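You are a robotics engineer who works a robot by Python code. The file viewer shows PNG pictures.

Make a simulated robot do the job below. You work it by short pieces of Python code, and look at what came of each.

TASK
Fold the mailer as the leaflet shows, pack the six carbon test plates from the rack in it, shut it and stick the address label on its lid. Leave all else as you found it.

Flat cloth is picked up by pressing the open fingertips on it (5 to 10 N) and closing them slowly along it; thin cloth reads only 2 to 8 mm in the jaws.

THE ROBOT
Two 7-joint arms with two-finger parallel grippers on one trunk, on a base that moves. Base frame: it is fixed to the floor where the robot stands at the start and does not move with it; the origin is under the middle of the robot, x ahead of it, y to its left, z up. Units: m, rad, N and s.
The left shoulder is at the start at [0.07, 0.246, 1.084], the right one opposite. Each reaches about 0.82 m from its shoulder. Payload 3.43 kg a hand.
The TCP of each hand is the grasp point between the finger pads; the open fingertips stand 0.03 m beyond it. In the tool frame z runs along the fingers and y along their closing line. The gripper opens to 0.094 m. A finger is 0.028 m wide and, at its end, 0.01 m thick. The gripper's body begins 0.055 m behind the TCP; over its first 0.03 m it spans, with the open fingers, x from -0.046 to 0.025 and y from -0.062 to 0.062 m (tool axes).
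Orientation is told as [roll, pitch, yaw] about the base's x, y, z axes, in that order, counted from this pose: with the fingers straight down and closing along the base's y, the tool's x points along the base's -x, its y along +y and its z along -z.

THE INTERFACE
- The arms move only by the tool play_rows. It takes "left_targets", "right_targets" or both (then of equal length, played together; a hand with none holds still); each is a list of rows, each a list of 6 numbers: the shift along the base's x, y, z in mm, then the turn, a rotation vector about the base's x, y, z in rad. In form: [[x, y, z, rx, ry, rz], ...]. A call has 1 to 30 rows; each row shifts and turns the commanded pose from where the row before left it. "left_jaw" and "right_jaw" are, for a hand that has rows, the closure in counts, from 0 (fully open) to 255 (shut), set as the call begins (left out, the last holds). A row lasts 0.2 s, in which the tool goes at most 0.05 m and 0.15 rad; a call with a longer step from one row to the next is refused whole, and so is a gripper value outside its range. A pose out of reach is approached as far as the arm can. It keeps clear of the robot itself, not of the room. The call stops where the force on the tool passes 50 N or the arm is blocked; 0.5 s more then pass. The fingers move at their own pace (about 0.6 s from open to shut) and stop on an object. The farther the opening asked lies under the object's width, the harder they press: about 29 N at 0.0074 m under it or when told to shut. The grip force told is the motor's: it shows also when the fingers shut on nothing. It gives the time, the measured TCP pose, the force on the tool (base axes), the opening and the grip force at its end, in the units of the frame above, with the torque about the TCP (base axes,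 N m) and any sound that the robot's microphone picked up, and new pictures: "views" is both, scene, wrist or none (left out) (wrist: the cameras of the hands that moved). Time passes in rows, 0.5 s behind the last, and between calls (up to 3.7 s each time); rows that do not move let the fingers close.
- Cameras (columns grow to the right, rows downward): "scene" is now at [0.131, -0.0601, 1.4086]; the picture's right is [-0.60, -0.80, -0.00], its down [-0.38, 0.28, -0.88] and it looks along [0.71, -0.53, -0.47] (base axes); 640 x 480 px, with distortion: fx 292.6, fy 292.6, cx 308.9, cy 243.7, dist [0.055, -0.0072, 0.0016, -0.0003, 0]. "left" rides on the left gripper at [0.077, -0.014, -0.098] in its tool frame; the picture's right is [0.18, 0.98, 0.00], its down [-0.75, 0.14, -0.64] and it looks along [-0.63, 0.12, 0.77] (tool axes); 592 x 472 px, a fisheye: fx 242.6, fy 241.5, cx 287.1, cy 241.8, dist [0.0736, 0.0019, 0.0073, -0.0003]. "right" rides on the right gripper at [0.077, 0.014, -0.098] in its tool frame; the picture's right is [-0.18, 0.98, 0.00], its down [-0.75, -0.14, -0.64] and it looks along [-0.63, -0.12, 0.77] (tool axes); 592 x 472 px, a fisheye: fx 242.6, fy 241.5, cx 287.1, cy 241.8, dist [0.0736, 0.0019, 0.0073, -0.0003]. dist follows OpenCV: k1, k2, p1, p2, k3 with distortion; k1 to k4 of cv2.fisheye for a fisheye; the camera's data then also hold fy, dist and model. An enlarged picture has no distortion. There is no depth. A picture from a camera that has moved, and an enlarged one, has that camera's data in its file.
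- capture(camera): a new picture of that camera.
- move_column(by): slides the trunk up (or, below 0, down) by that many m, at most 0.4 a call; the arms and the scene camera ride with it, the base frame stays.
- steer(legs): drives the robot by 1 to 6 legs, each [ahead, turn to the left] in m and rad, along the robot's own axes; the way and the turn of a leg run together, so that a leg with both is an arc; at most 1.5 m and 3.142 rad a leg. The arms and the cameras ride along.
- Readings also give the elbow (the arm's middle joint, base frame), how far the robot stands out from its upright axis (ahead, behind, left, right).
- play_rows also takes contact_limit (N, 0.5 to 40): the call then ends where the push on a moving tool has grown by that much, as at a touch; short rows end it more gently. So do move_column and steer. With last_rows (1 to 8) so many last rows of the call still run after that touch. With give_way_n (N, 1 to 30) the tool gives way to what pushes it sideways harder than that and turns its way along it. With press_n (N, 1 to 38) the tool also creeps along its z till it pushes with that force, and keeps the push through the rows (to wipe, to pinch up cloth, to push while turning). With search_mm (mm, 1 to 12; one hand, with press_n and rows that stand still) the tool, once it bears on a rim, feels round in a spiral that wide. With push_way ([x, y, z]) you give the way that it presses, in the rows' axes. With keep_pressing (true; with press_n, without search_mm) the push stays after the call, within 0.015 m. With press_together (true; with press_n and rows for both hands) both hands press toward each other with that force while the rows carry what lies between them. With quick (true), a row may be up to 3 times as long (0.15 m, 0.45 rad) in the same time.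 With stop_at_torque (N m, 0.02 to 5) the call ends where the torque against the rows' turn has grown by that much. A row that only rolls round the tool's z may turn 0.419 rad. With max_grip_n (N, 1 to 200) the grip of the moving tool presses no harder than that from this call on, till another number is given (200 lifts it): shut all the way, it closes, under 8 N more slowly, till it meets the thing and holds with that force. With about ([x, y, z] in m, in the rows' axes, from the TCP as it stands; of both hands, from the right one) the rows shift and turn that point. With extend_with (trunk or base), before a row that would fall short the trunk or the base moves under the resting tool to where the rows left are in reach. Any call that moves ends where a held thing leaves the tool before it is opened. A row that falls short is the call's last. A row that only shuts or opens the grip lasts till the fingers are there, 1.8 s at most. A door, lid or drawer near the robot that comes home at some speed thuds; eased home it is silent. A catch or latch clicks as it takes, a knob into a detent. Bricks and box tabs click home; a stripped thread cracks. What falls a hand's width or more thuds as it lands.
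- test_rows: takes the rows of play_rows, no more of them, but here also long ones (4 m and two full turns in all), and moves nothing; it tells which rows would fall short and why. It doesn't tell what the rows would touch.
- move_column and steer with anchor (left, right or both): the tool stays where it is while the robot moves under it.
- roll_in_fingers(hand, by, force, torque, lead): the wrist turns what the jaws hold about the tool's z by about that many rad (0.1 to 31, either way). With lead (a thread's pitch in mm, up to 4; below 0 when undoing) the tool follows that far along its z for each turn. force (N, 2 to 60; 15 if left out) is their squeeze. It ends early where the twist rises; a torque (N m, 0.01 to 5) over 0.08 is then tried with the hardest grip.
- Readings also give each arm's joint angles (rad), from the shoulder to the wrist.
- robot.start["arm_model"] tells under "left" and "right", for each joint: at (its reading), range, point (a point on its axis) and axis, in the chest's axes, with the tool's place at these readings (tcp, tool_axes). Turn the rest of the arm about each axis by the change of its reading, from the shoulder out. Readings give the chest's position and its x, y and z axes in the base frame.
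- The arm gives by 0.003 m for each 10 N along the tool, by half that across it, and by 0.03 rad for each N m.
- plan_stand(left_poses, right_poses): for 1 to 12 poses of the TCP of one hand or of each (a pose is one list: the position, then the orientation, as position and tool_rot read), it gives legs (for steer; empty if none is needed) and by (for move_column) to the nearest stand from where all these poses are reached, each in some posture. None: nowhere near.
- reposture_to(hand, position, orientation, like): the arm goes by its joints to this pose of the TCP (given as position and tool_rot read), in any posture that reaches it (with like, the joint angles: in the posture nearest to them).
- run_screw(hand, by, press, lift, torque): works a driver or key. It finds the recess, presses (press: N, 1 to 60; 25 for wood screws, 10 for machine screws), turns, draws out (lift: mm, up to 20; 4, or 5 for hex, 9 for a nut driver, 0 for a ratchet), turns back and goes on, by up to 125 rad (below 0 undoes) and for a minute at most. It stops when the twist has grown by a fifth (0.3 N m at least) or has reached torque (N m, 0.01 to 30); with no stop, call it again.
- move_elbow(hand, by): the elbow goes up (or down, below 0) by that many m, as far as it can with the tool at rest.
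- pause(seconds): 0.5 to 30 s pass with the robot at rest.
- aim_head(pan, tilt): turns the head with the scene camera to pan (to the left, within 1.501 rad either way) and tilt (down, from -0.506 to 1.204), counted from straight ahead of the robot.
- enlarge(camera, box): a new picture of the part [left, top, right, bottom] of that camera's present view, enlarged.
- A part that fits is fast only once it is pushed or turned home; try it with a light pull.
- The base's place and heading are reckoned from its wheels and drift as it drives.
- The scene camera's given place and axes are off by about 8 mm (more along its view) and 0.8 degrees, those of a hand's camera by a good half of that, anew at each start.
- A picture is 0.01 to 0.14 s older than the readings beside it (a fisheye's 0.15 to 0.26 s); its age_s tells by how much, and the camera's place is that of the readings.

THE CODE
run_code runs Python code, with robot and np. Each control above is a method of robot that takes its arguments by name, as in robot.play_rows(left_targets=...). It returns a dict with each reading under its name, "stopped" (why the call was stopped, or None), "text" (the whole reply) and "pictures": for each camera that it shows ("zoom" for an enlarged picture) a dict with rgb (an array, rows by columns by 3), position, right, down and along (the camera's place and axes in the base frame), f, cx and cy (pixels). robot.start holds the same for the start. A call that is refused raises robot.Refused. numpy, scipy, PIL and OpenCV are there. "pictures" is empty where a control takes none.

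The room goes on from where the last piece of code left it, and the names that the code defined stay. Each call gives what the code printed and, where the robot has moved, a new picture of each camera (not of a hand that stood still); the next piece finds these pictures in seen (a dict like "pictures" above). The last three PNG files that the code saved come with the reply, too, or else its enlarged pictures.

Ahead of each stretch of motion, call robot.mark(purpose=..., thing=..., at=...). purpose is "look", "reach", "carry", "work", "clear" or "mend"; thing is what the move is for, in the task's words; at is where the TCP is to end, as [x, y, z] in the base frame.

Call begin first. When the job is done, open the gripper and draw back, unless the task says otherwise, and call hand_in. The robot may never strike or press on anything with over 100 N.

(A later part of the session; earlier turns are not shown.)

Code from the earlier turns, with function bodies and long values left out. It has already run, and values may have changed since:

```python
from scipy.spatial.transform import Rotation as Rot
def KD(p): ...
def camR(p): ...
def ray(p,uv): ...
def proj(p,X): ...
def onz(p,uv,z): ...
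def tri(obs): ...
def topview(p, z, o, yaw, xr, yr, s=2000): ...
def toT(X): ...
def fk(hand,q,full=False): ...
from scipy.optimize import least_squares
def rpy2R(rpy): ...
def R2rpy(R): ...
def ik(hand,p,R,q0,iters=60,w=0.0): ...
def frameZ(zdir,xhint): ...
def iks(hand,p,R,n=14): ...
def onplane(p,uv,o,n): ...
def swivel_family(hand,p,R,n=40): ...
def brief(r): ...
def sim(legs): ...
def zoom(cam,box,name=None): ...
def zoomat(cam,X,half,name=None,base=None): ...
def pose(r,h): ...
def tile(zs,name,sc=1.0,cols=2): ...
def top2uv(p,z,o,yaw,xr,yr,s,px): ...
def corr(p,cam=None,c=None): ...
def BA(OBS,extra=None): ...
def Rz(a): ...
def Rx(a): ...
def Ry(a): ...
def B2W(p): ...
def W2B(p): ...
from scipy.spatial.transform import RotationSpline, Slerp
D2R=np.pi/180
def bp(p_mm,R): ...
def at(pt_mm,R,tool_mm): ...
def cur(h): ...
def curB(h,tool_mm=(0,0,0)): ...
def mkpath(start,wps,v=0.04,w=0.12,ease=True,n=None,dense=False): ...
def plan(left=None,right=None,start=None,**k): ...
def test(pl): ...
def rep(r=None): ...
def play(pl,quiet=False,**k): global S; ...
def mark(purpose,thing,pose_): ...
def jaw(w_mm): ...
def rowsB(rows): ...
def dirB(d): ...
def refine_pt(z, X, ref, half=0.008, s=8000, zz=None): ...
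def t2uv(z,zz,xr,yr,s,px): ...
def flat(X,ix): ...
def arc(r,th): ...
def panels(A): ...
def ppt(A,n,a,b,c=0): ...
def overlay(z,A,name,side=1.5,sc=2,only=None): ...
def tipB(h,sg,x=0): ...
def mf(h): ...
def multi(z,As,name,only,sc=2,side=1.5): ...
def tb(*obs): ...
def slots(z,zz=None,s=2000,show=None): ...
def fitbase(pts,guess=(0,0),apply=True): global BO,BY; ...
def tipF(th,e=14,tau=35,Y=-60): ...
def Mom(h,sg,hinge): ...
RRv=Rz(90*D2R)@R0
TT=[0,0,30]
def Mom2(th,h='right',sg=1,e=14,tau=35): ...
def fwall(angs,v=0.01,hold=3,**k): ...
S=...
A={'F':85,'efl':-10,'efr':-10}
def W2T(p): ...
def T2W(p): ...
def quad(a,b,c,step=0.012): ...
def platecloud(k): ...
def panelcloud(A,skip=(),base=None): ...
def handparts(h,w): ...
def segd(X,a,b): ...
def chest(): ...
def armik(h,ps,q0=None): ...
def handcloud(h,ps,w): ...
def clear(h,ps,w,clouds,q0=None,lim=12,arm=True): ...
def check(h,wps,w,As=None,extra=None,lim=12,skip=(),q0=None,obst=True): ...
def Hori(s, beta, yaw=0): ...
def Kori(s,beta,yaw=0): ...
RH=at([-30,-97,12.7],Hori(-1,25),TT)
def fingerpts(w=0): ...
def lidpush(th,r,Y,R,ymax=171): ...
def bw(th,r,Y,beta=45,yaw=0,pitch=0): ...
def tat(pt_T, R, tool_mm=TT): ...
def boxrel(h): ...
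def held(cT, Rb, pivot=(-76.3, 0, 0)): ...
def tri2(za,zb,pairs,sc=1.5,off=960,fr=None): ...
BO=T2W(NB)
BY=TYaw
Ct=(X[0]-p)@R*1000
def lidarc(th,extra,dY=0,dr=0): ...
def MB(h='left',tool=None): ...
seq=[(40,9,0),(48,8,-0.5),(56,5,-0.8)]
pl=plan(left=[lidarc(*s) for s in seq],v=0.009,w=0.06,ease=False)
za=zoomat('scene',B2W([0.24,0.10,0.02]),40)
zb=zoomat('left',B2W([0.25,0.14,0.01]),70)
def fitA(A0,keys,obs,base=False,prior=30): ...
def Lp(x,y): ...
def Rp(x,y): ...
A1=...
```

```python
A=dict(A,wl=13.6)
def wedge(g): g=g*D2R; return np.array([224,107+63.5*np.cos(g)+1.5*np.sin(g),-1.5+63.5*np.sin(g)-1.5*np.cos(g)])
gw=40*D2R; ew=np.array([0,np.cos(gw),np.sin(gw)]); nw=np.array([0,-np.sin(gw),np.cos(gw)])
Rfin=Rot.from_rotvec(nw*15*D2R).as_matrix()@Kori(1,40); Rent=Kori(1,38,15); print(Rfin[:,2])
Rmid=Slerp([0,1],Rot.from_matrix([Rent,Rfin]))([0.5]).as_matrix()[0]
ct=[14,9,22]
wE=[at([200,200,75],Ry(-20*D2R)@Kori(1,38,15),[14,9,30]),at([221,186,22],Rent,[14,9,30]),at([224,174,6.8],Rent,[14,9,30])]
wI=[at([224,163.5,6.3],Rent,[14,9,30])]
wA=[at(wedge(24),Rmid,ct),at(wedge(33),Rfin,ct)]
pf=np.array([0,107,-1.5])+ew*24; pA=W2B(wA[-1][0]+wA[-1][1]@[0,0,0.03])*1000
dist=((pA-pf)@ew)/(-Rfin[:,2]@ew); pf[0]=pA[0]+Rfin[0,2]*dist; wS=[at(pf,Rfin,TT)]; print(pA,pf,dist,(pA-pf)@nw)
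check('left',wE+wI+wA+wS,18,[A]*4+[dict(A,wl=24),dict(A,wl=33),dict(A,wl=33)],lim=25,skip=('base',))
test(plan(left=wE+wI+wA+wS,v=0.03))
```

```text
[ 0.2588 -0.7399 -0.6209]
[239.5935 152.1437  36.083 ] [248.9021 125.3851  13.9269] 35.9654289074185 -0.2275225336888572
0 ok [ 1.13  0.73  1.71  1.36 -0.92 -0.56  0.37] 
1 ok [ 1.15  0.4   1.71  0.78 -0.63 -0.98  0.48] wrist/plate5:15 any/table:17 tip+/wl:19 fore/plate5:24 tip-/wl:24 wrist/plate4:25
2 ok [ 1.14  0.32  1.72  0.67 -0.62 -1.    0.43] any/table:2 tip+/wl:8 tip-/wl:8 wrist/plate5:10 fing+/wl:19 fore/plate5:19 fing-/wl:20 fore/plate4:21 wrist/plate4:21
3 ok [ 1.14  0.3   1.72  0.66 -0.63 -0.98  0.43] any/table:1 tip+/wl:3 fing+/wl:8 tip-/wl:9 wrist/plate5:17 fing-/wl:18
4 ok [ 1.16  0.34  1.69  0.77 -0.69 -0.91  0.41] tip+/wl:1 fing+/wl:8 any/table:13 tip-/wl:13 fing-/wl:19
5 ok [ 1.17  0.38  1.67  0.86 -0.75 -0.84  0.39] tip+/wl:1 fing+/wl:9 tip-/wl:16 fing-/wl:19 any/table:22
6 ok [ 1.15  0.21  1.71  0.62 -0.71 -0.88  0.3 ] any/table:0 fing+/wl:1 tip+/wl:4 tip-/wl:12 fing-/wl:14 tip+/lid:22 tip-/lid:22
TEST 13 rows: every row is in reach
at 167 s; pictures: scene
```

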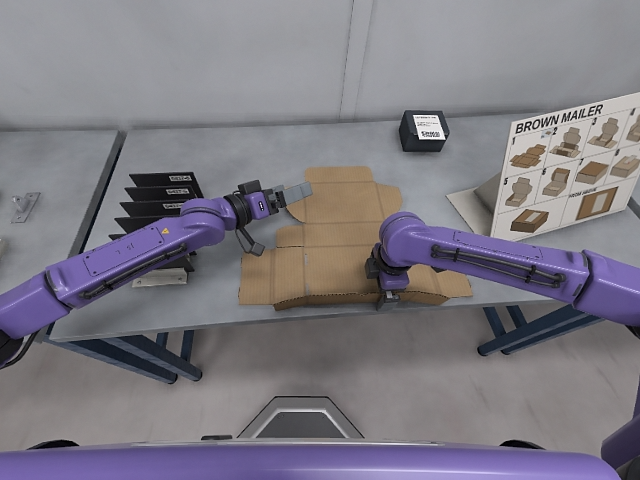

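```python
mark('work','hold the mailer base',cur('right'))
play({'right_targets':rowsB([[0,0,0,0,0.018,0]]*3+[[0]*6]*3)},about=dirB([0.052,0,-0.028]),press_n=22,keep_pressing=True,quiet=True)
Rent=Kori(1,41,15)
wE=[at([195,182,80],Ry(-18*D2R)@Kori(1,43,15),[14,9,30]),at([222,176,24],Kori(1,44,15),[14,9,30]),at([224,173,9],Kori(1,43,15),[14,9,30])]
check('left',wE,18,A,lim=30,skip=('base',))
mark('mend','mailer lid wing',wE[-1]); play(plan(left=wE,v=0.025,w=0.08),left_jaw=jaw(18))
print(curB('left',[14,9,30])[0])
zb=zoomat('left',B2W([0.23,0.165,0.01]),80); za=zoomat('scene',B2W([0.2,0.24,0.05]),55);tile([za,zb],'a.png',1.5)
```

```text
0 ok [ 1.22  0.69  1.63  1.38 -1.13 -0.59  0.69] 
1 ok [ 1.19  0.34  1.69  0.75 -0.76 -1.02  0.62] tip+/wl:13 any/table:20 tip-/wl:24 fing+/wl:29
2 ok [ 1.16  0.29  1.72  0.66 -0.73 -1.03  0.55] any/table:5 tip+/wl:6 tip-/wl:9 fing+/wl:18 fing-/wl:21
l B [232.9 191.3  35.2] z [ 0.19  -0.705 -0.683] x [-0.967 -0.255 -0.005] F [0.5 0.4 0. ] T [-0.03 -0.01 -0.02] w 0.0179 g 0.0 q [ 1.15  0.3   1.76  0.68 -0.78 -1.03  0.57]
r B [-42.4 -53.6  30.9] z [-0.008  0.002 -1.   ] x [ 0.036 -0.999 -0.002] F [-2.8 -2.3 22.7] T [-0.06 -1.13 -0.06] w 0.0934 g 0.0 q [ 1.2   0.92  1.52  1.99 -1.43 -1.62 -0.06]
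t 172.2 stopped None chest z 1.2297 ['right_still pressing with: 22', "left joints allow a turn about the tool's z of: [3.665, -2.618]", 'stops so far: 3, the hardest at 97 N']
[223.533  172.4719   8.0676]
at 172 s; pictures: scene, left, a.png
```

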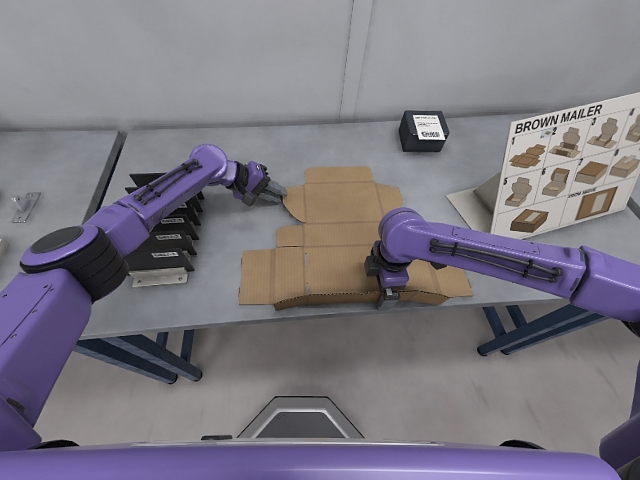

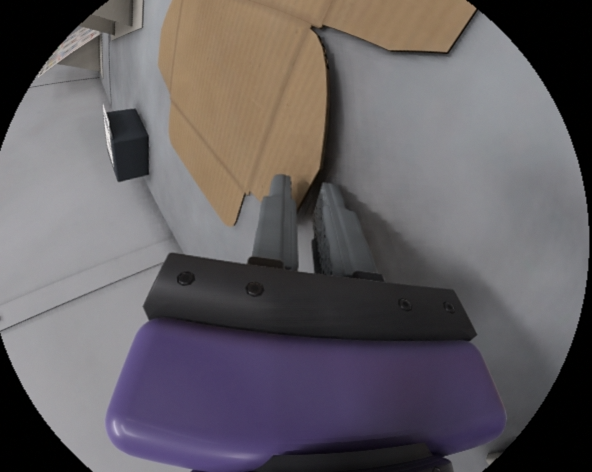

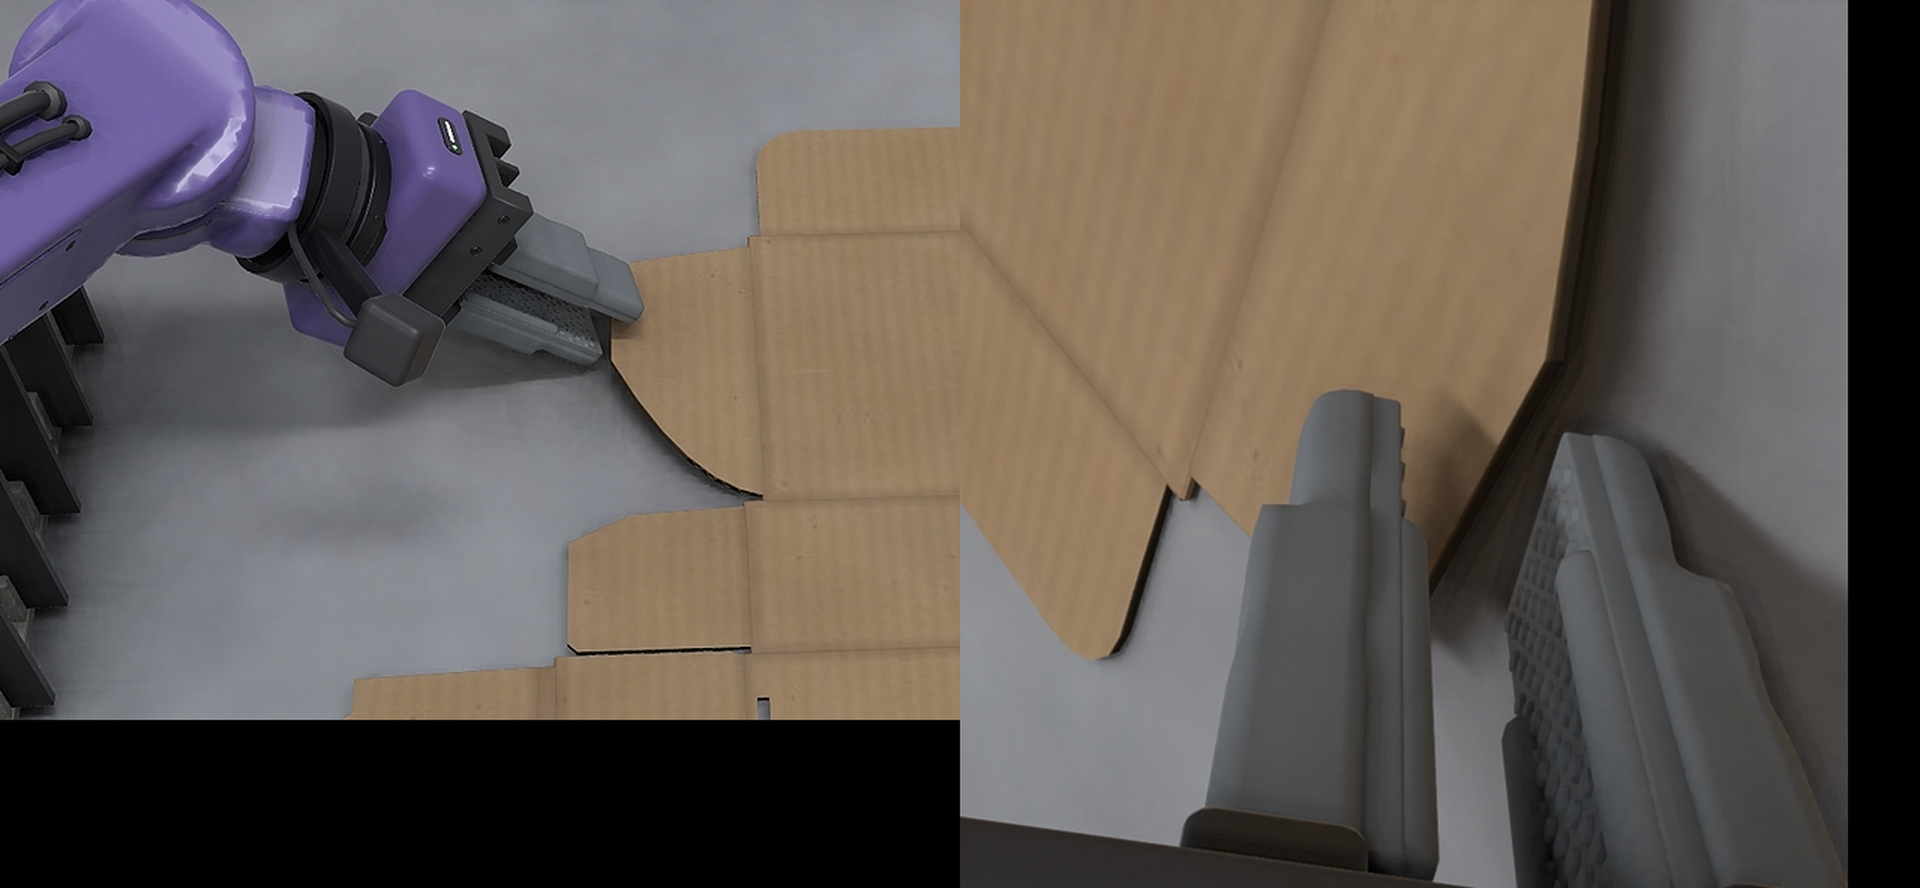

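```python
X=tri2(za,zb,[((611,357),(1548,360))])
A1,_=fitA(A,['wl'],[(zb,Rp(1548,360),'wl',(64.5,63.5,1.5)),(za,Lp(611,357),'wl',(64.5,63.5,1.5)),(zb,Rp(1184,497),'lid',(149,107,1.5)),(za,Lp(748,237),'lid',(149,107,1.5)),(za,Lp(569,545),'ebl',(55,71.6,1.5))],base=True)
```

```text
[215.9 169.8  11.7] err 1.5
{'wl': 14.1, 'dx': 0.4, 'dy': 0.1, 'dyaw': 0.5} res mm [2.2 2.1 3.  1.4 1. ]
at 172 s; pictures: none, as the robot has not moved
```

```python
Rmid=Slerp([0,1],Rot.from_matrix([Rent,Rfin]))([0.5]).as_matrix()[0]
ct=[14,9,23]
wp=[at([224,168,6.8],Kori(1,42,15),[14,9,30]),at([224,163.8,6.6],Rent,[14,9,30]),at(wedge(24),Rmid,ct),at(wedge(33),Rfin,ct)]
mark('reach','mailer lid wing',wS[-1])
play(plan(left=wp,v=0.006,w=0.04,ease=False),quiet=True); print(curB('left',[14,9,30])[0],mf('left'),mf('right'))
zd=curB('left')[1][:,2]
play({'left_targets':rowsB([np.r_[zd*4,0,0,0]]*7)},contact_limit=5)
print(curB('left',[14,9,30])[0],mf('left'),mf('right'))
zb=zoomat('left',B2W([0.23,0.15,0.03]),80); za=zoomat('scene',B2W([0.1,0.1,0.02]),70);tile([za,zb],'a.png',1.5); print(slots(za))
```

```text
[228.8219 156.0102  25.949 ] [-1.7   1.39 -1.4 ] [-1.43 -3.31 23.1 ]
l B [240.2 160.8  41.4] z [ 0.262 -0.738 -0.621] x [-0.965 -0.202 -0.167] F [ 1.2  1.3 -0.5] T [-0.01 -0.04 -0.01] w 0.0186 g 1.2 q [ 1.11  0.27  1.82  0.7  -0.84 -0.91  0.37]
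r B [-42.1 -53.5  30.9] z [-0.006  0.001 -1.   ] x [ 0.032 -0.999 -0.001] F [-1.3 -1.7 22.2] T [-0.06 -1.08 -0.16] w 0.0934 g 0.0 q [ 1.2   0.92  1.52  1.99 -1.43 -1.62 -0.06]
t 176.9 stopped stopped in row 7 (left hand): the force on the tool changed by as much as was asked; the commanded pose now lies on the row's line, as far along as the tool got chest z 1.2295 ['right_still pressing with: 22', "left joints allow a turn about the tool's z of: [3.491, -2.793]", 'stops so far: 3, the hardest at 97 N', "stopped in row 7 (left hand): the force on the tool changed by as much as was asked; the commanded pose now lies on the row's line, as far along as the tool got"]
[234.4978 141.5755  13.53  ] [ 1.22  1.31 -0.5 ] [-1.3  -1.66 22.2 ]
[[ 40.6406 111.5055]
 [-38.11   111.8292]]
at 177 s; pictures: scene, left, a.png
```

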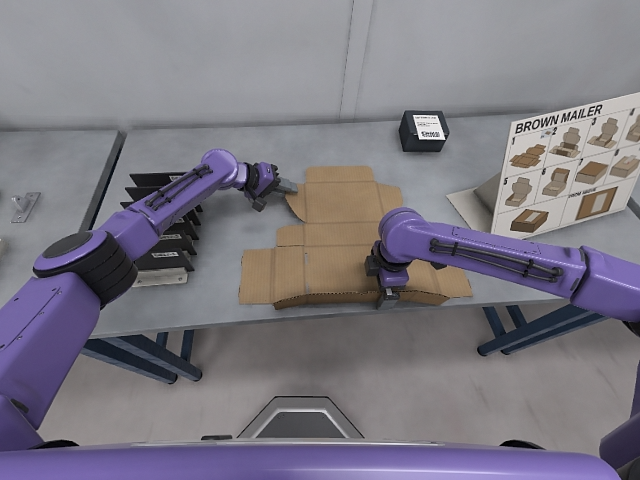

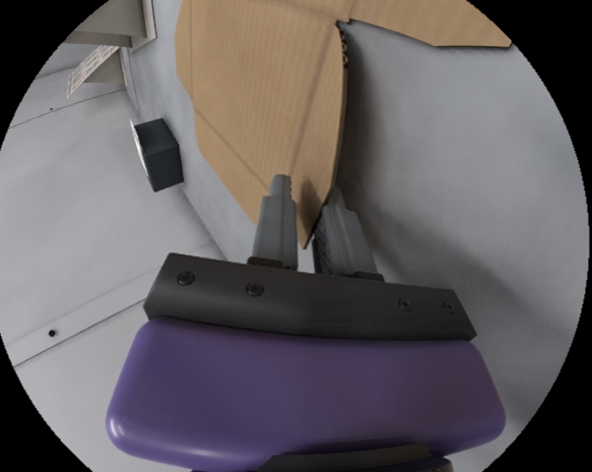

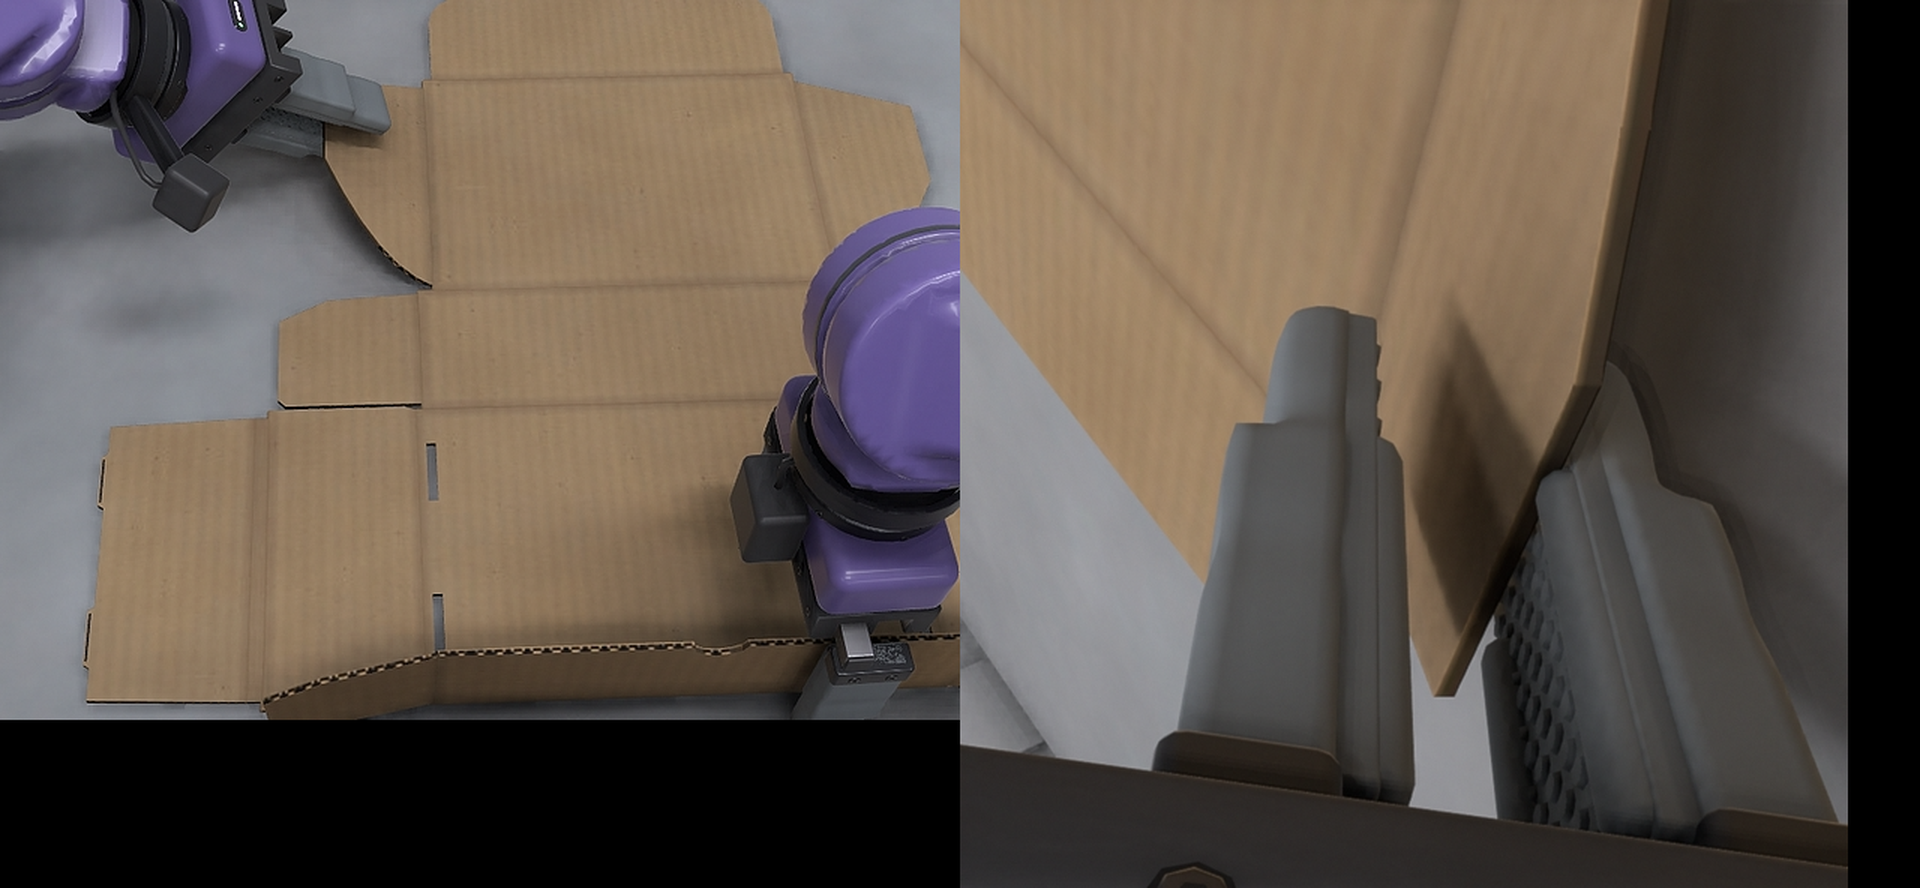

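```python
play({'left_targets':[[0]*6]*2},left_jaw=255,quiet=True); print(S['left_width'],S['left_grasp_force'],mf('left'))
pG,RG=curB('left')
def lidrot(th):
    Rr=Ry(-th*D2R); hinge=np.array([76.3,0,-1.5]); return bp(hinge+Rr@(pG-hinge),Rr@RG)
angs=[10,20,30,40,50,60,70,80,88]
check('left',[lidrot(a) for a in angs],3,[dict(A,B=a,wl=40) for a in angs],extra={'R':handcloud('right',cur('right'),94)},skip=('base','wl'),lim=25)
test(plan(left=[lidrot(a) for a in angs],v=0.03))
def MB2():
    p=curB('left')[0]; F=-mf('left'); T=-np.array(S['left_torque'])@Rz(BY)
    return round(float(((p[0]-76.3)*F[2]-(p[2]+1.5)*F[0])/1000-T[1]),3)
```

```text
0.0026 28.9 [2.02 1.29 2.2 ]
0 ok [ 1.11  0.43  1.78  1.01 -0.97 -0.68  0.35] 
1 ok [ 1.12  0.56  1.72  1.25 -1.15 -0.46  0.36] 
2 ok [ 1.17  0.66  1.61  1.45 -1.41 -0.23  0.46] 
3 ok [ 0.91  0.7   1.92  1.61 -1.98 -0.26  0.72] 
4 ok [ 0.71  0.72  2.1   1.75 -2.36 -0.24  0.82] 
5 ok [ 0.5   0.7   2.26  1.85 -2.61 -0.18  0.78] 
6 ok [ 0.31  0.66  2.38  1.92 -2.82 -0.07  0.67] 
7 ok [ 0.16  0.63  2.44  1.96 -2.83  0.08  0.37] 
8 ok [ 0.1   0.63  2.44  1.96 -2.83  0.25  0.14] 
TEST 15 rows: every row is in reach
at 178 s; pictures: scene, left
```

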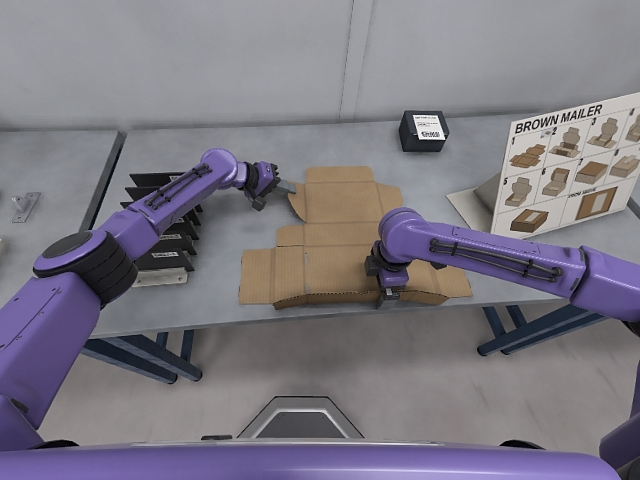

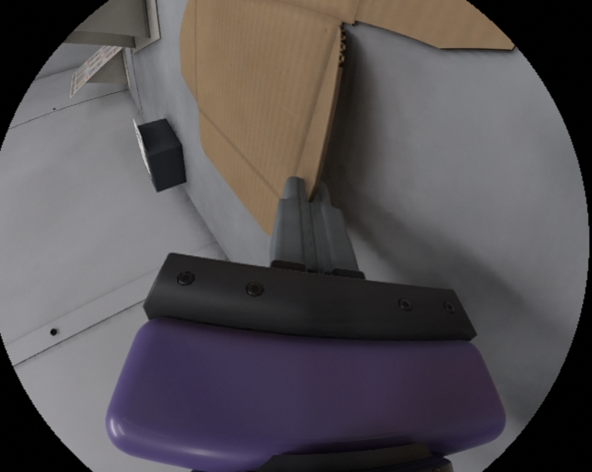

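```python
mark('work','mailer back wall',lidrot(85))
play(plan(left=[lidrot(a) for a in (8,16,24,32,40,48,56,64,72,79,85)],v=0.009,w=0.06),contact_limit=10); print(MB2())
zb=zoom('left',[150,30,450,330]); za=zoomat('scene',B2W([0.06,0.02,0.1]),110)
multi(za,[dict(A,B=85,wl=40)],'a.png',('base','B','lid','tuck','wl','wr','ebl','ebr')); multi(zb,[dict(A,B=85,wl=40)],'b.png',('base','B','lid','tuck','wl','wr','ebl','ebr'),sc=1)
```

```text
l B [ 45.5 160.5 164.1] z [ 0.642 -0.74   0.202] x [ 0.073 -0.203 -0.976] F [ 3.4  3.1 -3.2] T [ 0.08 -0.19  0.22] w 0.0026 g 29.0 q [ 0.1   0.61  2.46  1.97 -2.84  0.17  0.22]
r B [-42.1 -53.2  31. ] z [-0.007  0.001 -1.   ] x [ 0.035 -0.999 -0.001] F [-3.1 -2.3 23.8] T [-0.04 -1.1  -0.03] w 0.0931 g 0.0 q [ 1.2   0.92  1.52  1.99 -1.43 -1.62 -0.06]
t 188.3 stopped None chest z 1.2293 ['right_still pressing with: 22', "left joints allow a turn about the tool's z of: [3.142, -3.665]", 'stops so far: 3, the hardest at 97 N']
0.276
at 188 s; pictures: scene, left, a.png, b.png
```

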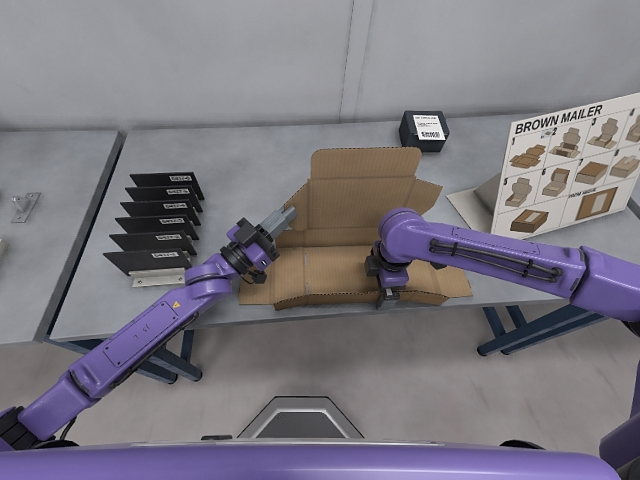

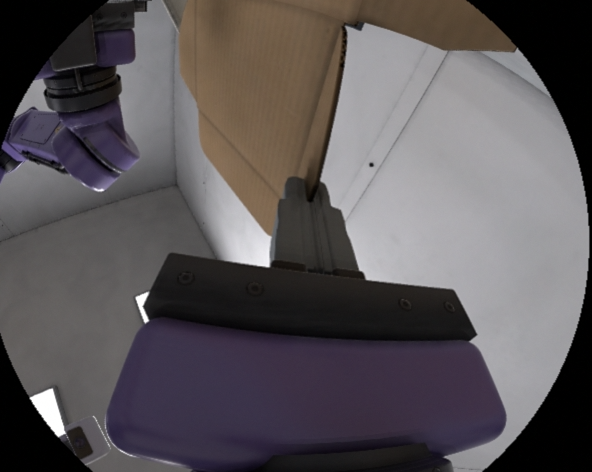

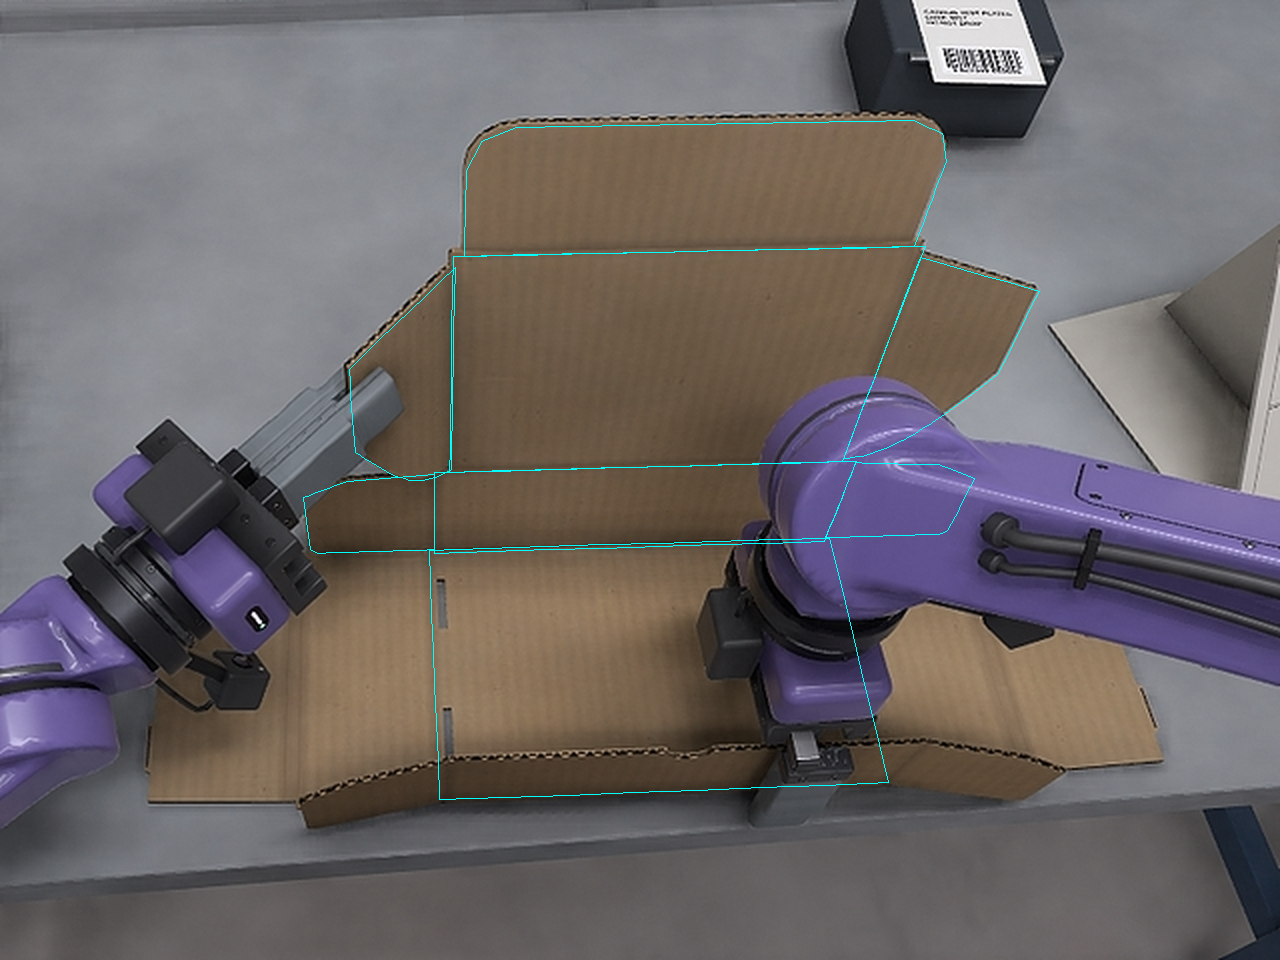

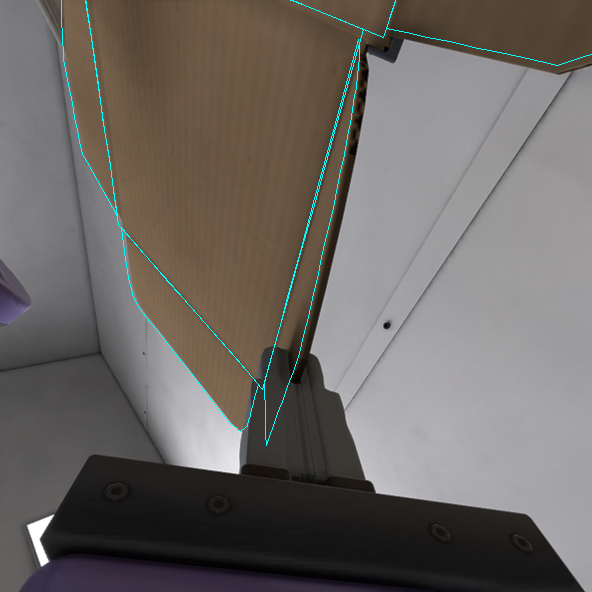

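```python
mark('work','mailer back wall',lidrot(24))
play(plan(left=[lidrot(a) for a in (78,70,62,54,46,38,31,24)],v=0.012,w=0.08)); print(MB2())
mark('clear','mailer lid wing',cur('left'))
zd=curB('left')[1][:,2]; yd=curB('left')[1][:,1]
play({'left_targets':rowsB([[0]*6,np.r_[-zd*4+yd*4,0,0,0],np.r_[-zd*8+yd*10,0,0,0],np.r_[-zd*8+yd*12,0,0,0],np.r_[-zd*4+yd*6,0,0,0]])},left_jaw=jaw(20))
zb=zoom('left',[150,30,450,330]); za=zoomat('scene',B2W([0.15,0.05,0.05]),80); tile([za,zb],'a.png',1.5)
```

```text
l B [206.3 162.  106.3] z [ 0.482 -0.748 -0.457] x [-0.818 -0.198 -0.54 ] F [ 0.4  1.6 -1.5] T [ 0.02  0.06 -0.19] w 0.0021 g 29.5 q [ 0.88  0.54  2.09  1.35 -1.49 -0.61  0.49]
r B [-42.2 -53.1  30.9] z [-0.007  0.002 -1.   ] x [ 0.035 -0.999 -0.002] F [-1.1 -1.9 21.3] T [-0.06 -1.08 -0.09] w 0.0934 g 0.0 q [ 1.2   0.92  1.52  1.99 -1.43 -1.62 -0.06]
t 192.2 stopped None chest z 1.2273 ['right_still pressing with: 22', "left joints allow a turn about the tool's z of: [3.491, -4.538]", 'stops so far: 3, the hardest at 97 N']
0.294
l B [206.  200.4  95. ] z [ 0.485 -0.747 -0.455] x [-0.816 -0.2   -0.542] F [0.1 0.4 0.3] T [-0.02  0.02  0.03] w 0.0201 g 0.0 q [ 0.83  0.61  2.12  1.36 -1.36 -0.61  0.34]
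r B [-42.1 -53.2  30.9] z [-0.007  0.002 -1.   ] x [ 0.035 -0.999 -0.002] F [-0.4 -1.4 22.6] T [-0.03 -1.09 -0.09] w 0.0934 g 0.0 q [ 1.2   0.92  1.52  1.99 -1.43 -1.62 -0.06]
t 194.3 stopped None chest z 1.2273 ['right_still pressing with: 22', "left joints allow a turn about the tool's z of: [3.316, -4.363]", 'stops so far: 3, the hardest at 97 N']
at 194 s; pictures: scene, left, a.png
```

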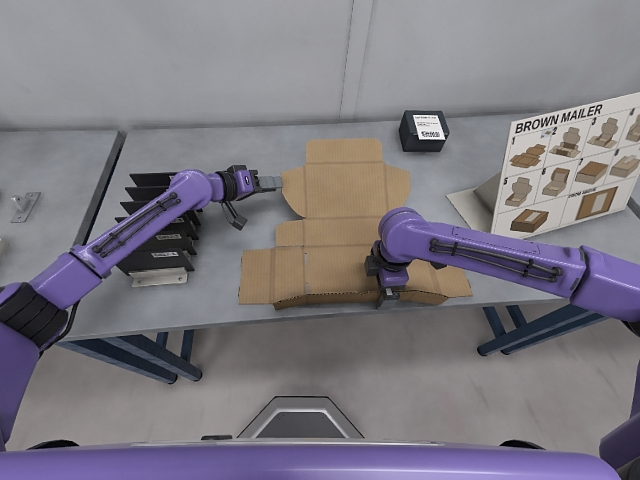

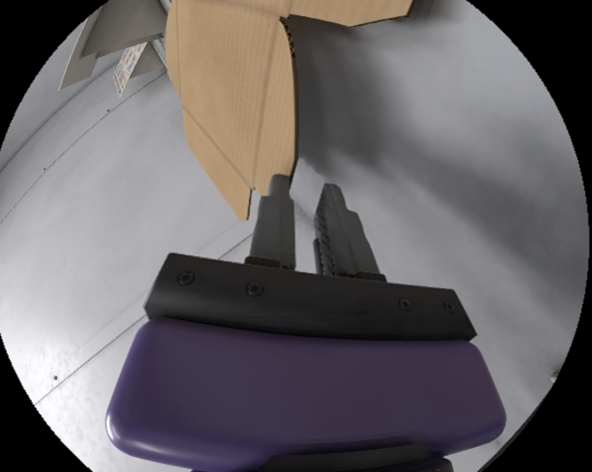

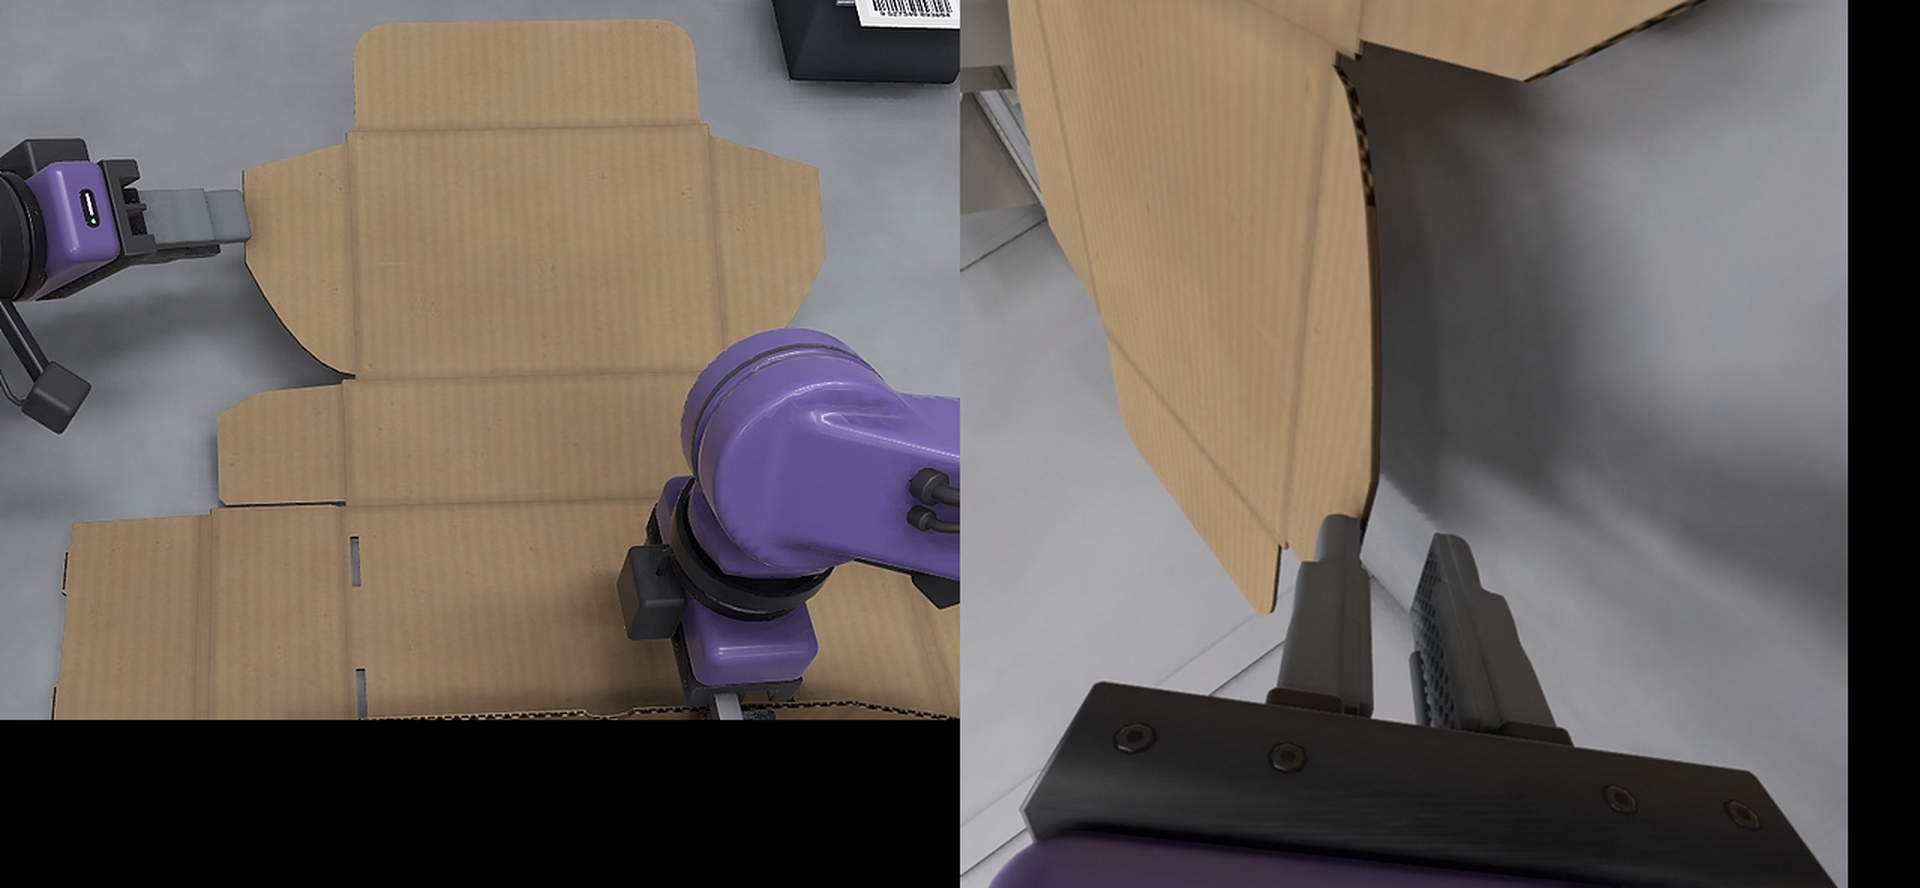

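```python
print(A, BO, BY)
rep()
z=zoomat('scene',B2W(np.array([0.05,0,0.03])),130)
from PIL import Image
Image.fromarray(z['rgb']).save('a.png')
```

```text
{'F': 85, 'efl': -10, 'efr': -10, 'wl': 13.6} [ 0.6271 -0.1976  0.8527] -0.3581926820738181
l B [206.  200.4  95. ] z [ 0.485 -0.747 -0.455] x [-0.816 -0.2   -0.542] F [0.1 0.4 0.3] T [-0.02  0.02  0.03] w 0.0201 g 0.0 q [ 0.83  0.61  2.12  1.36 -1.36 -0.61  0.34]
r B [-42.1 -53.2  30.9] z [-0.007  0.002 -1.   ] x [ 0.035 -0.999 -0.002] F [-0.4 -1.4 22.6] T [-0.03 -1.09 -0.09] w 0.0934 g 0.0 q [ 1.2   0.92  1.52  1.99 -1.43 -1.62 -0.06]
t 194.3 stopped None chest z 1.2273 ['right_still pressing with: 22', "left joints allow a turn about the tool's z of: [3.316, -4.363]", 'stops so far: 3, the hardest at 97 N']
at 194 s; pictures: a.png
```

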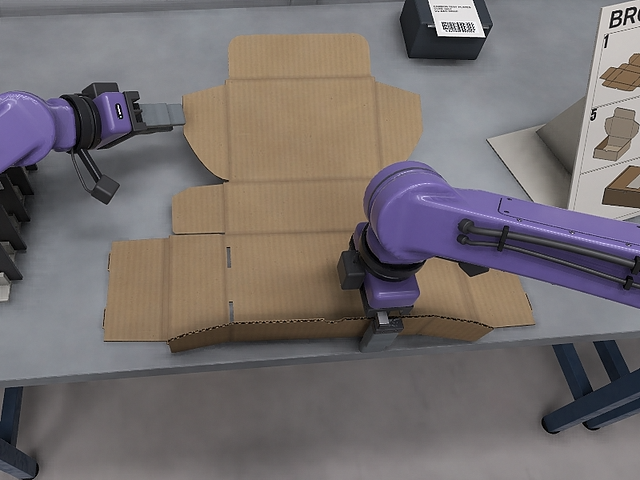

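```python
za=zoomat('scene',B2W(np.array([0.2,0.0,0.03])),100)
zb=zoomat('left',B2W(np.array([0.2,0.05,0.03])),170)
As=[dict(A,B=b) for b in (10,18,26)]
multi(za,As,'a.png',('B','lid','tuck','wl','wr','ebl'))
multi(zb,As,'b.png',('B','lid','tuck','wl','wr','ebl'))
```

```text
at 194 s; pictures: a.png, b.png
```

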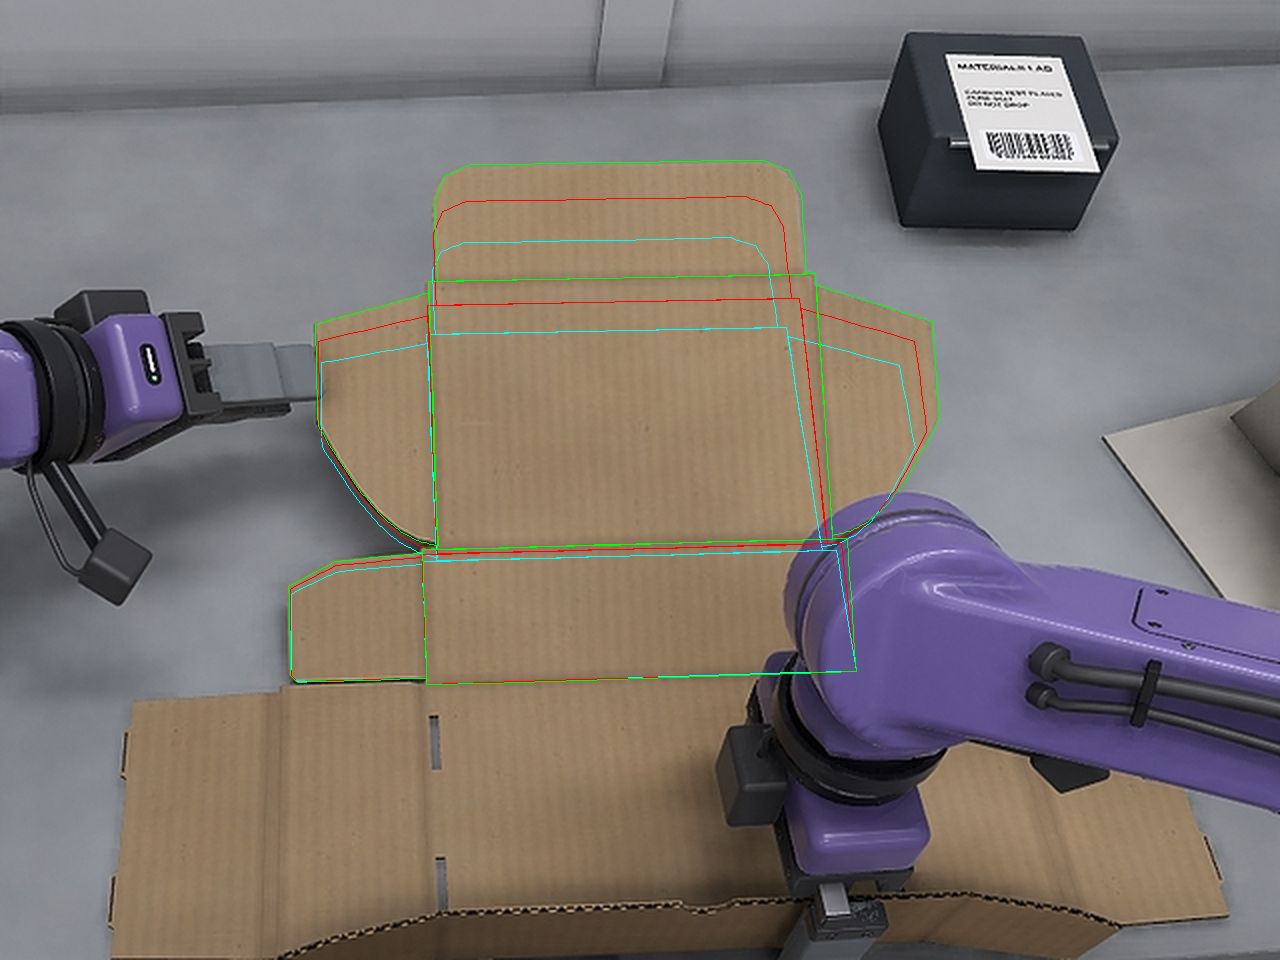

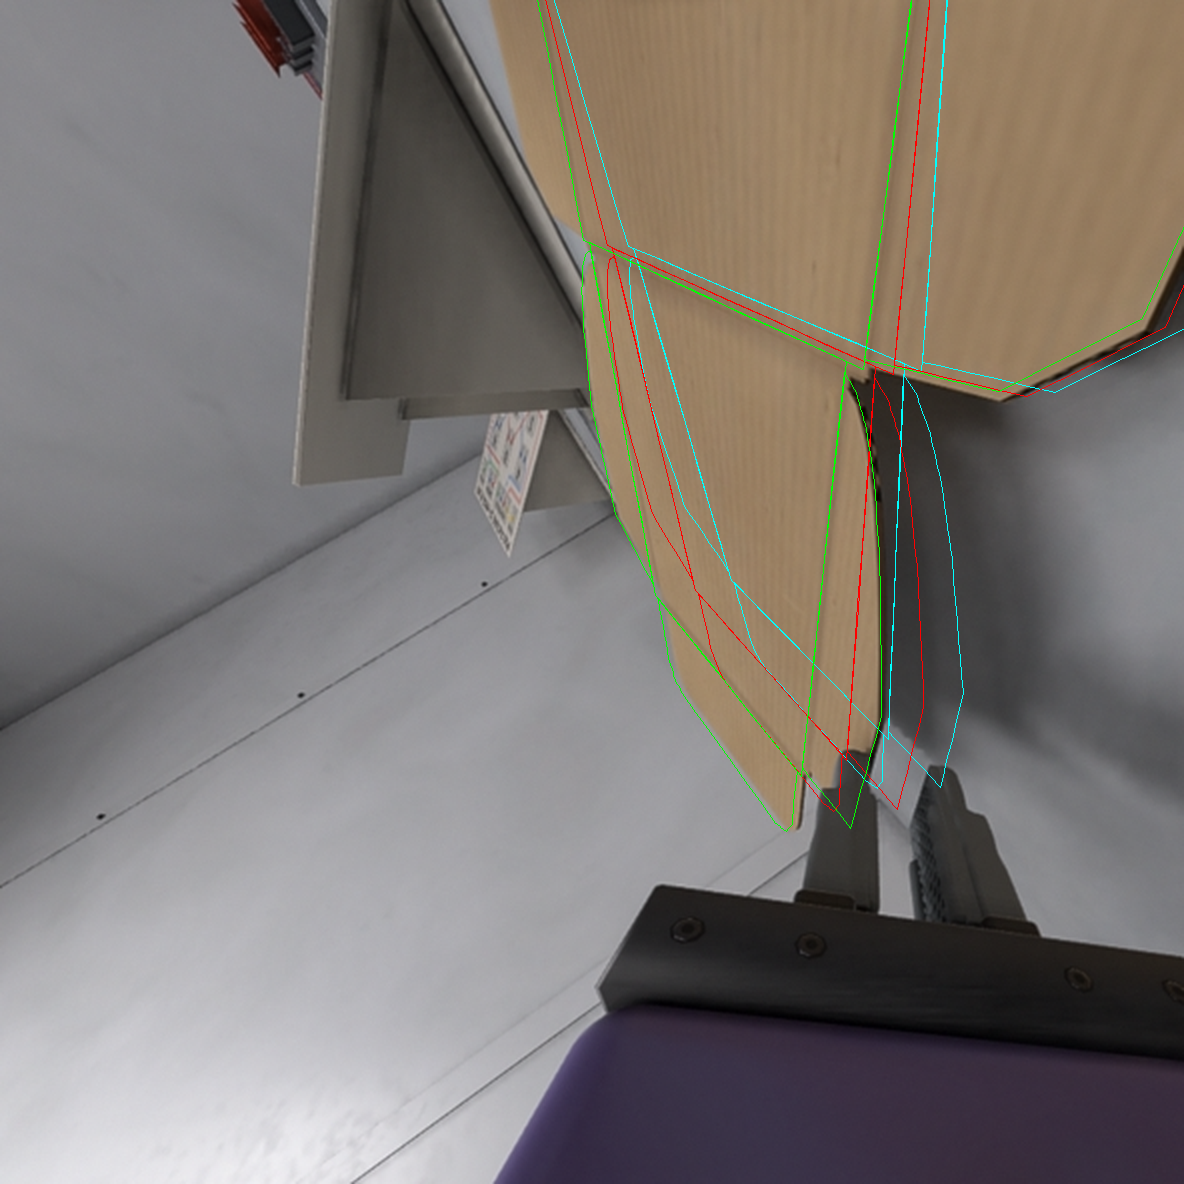

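```python
A['B']=26.5
seqA=[(21,160,183,27,24,0),(23,160,138,27,15,0),(35,160,102,27,10,0),(55,160,95,27,5,0),(75,160,95,28,0,0),(95,160,95,30,0,0),(112,150,97,36,0,5),(122,125,97,46,0,12),(129,90,92,56,0,15),(133,66,88,62,0,15),(140,60,86,62,0,15),(146,54,86,62,0,15),
      (133,60,92,58,0,15),(120,58,120,48,0,10),(104,50,160,40,0,4),(82,40,176,40,0,0)]
wps=[bw(*s) for s in seqA]
RH=at([0,-235,0],RRv,TT)
for s,w_ in zip(seqA,wps): print(s,np.round(W2B(w_[0]+w_[1]@[0,0,0.03])*1000))
As=[dict(A,B=max(26.5,s[0])) for s in seqA]
check('left',wps,0,As,extra={'R':handcloud('right',RH,94)},lim=14)
print('right')
check('right',[RH]*len(As),94,As,lim=14,skip=('ir','sr','or'))
```

```text
Traceback (most recent call last):
  File "code86", line 5, in <module>
    wps=[bw(*s) for s in seqA]
         ~~^^^^
  File "code61", line 16, in bw
    R=Ry(pitch*D2R)@Kori(1,beta,yaw); return at(lidpush(th,r,Y,R),R,TT)
                                                ~~~~~~~^^^^^^^^^^
  File "code61", line 13, in lidpush
    d=((X-[76.3,0,-1.5])@n).max()+1.5
      ~~~~~~~~~~~~~~~~~~~~~~~~~^^
ValueError: zero-size array to reduction operation maximum which has no identity
at 194 s; pictures: none, as the robot has not moved
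```

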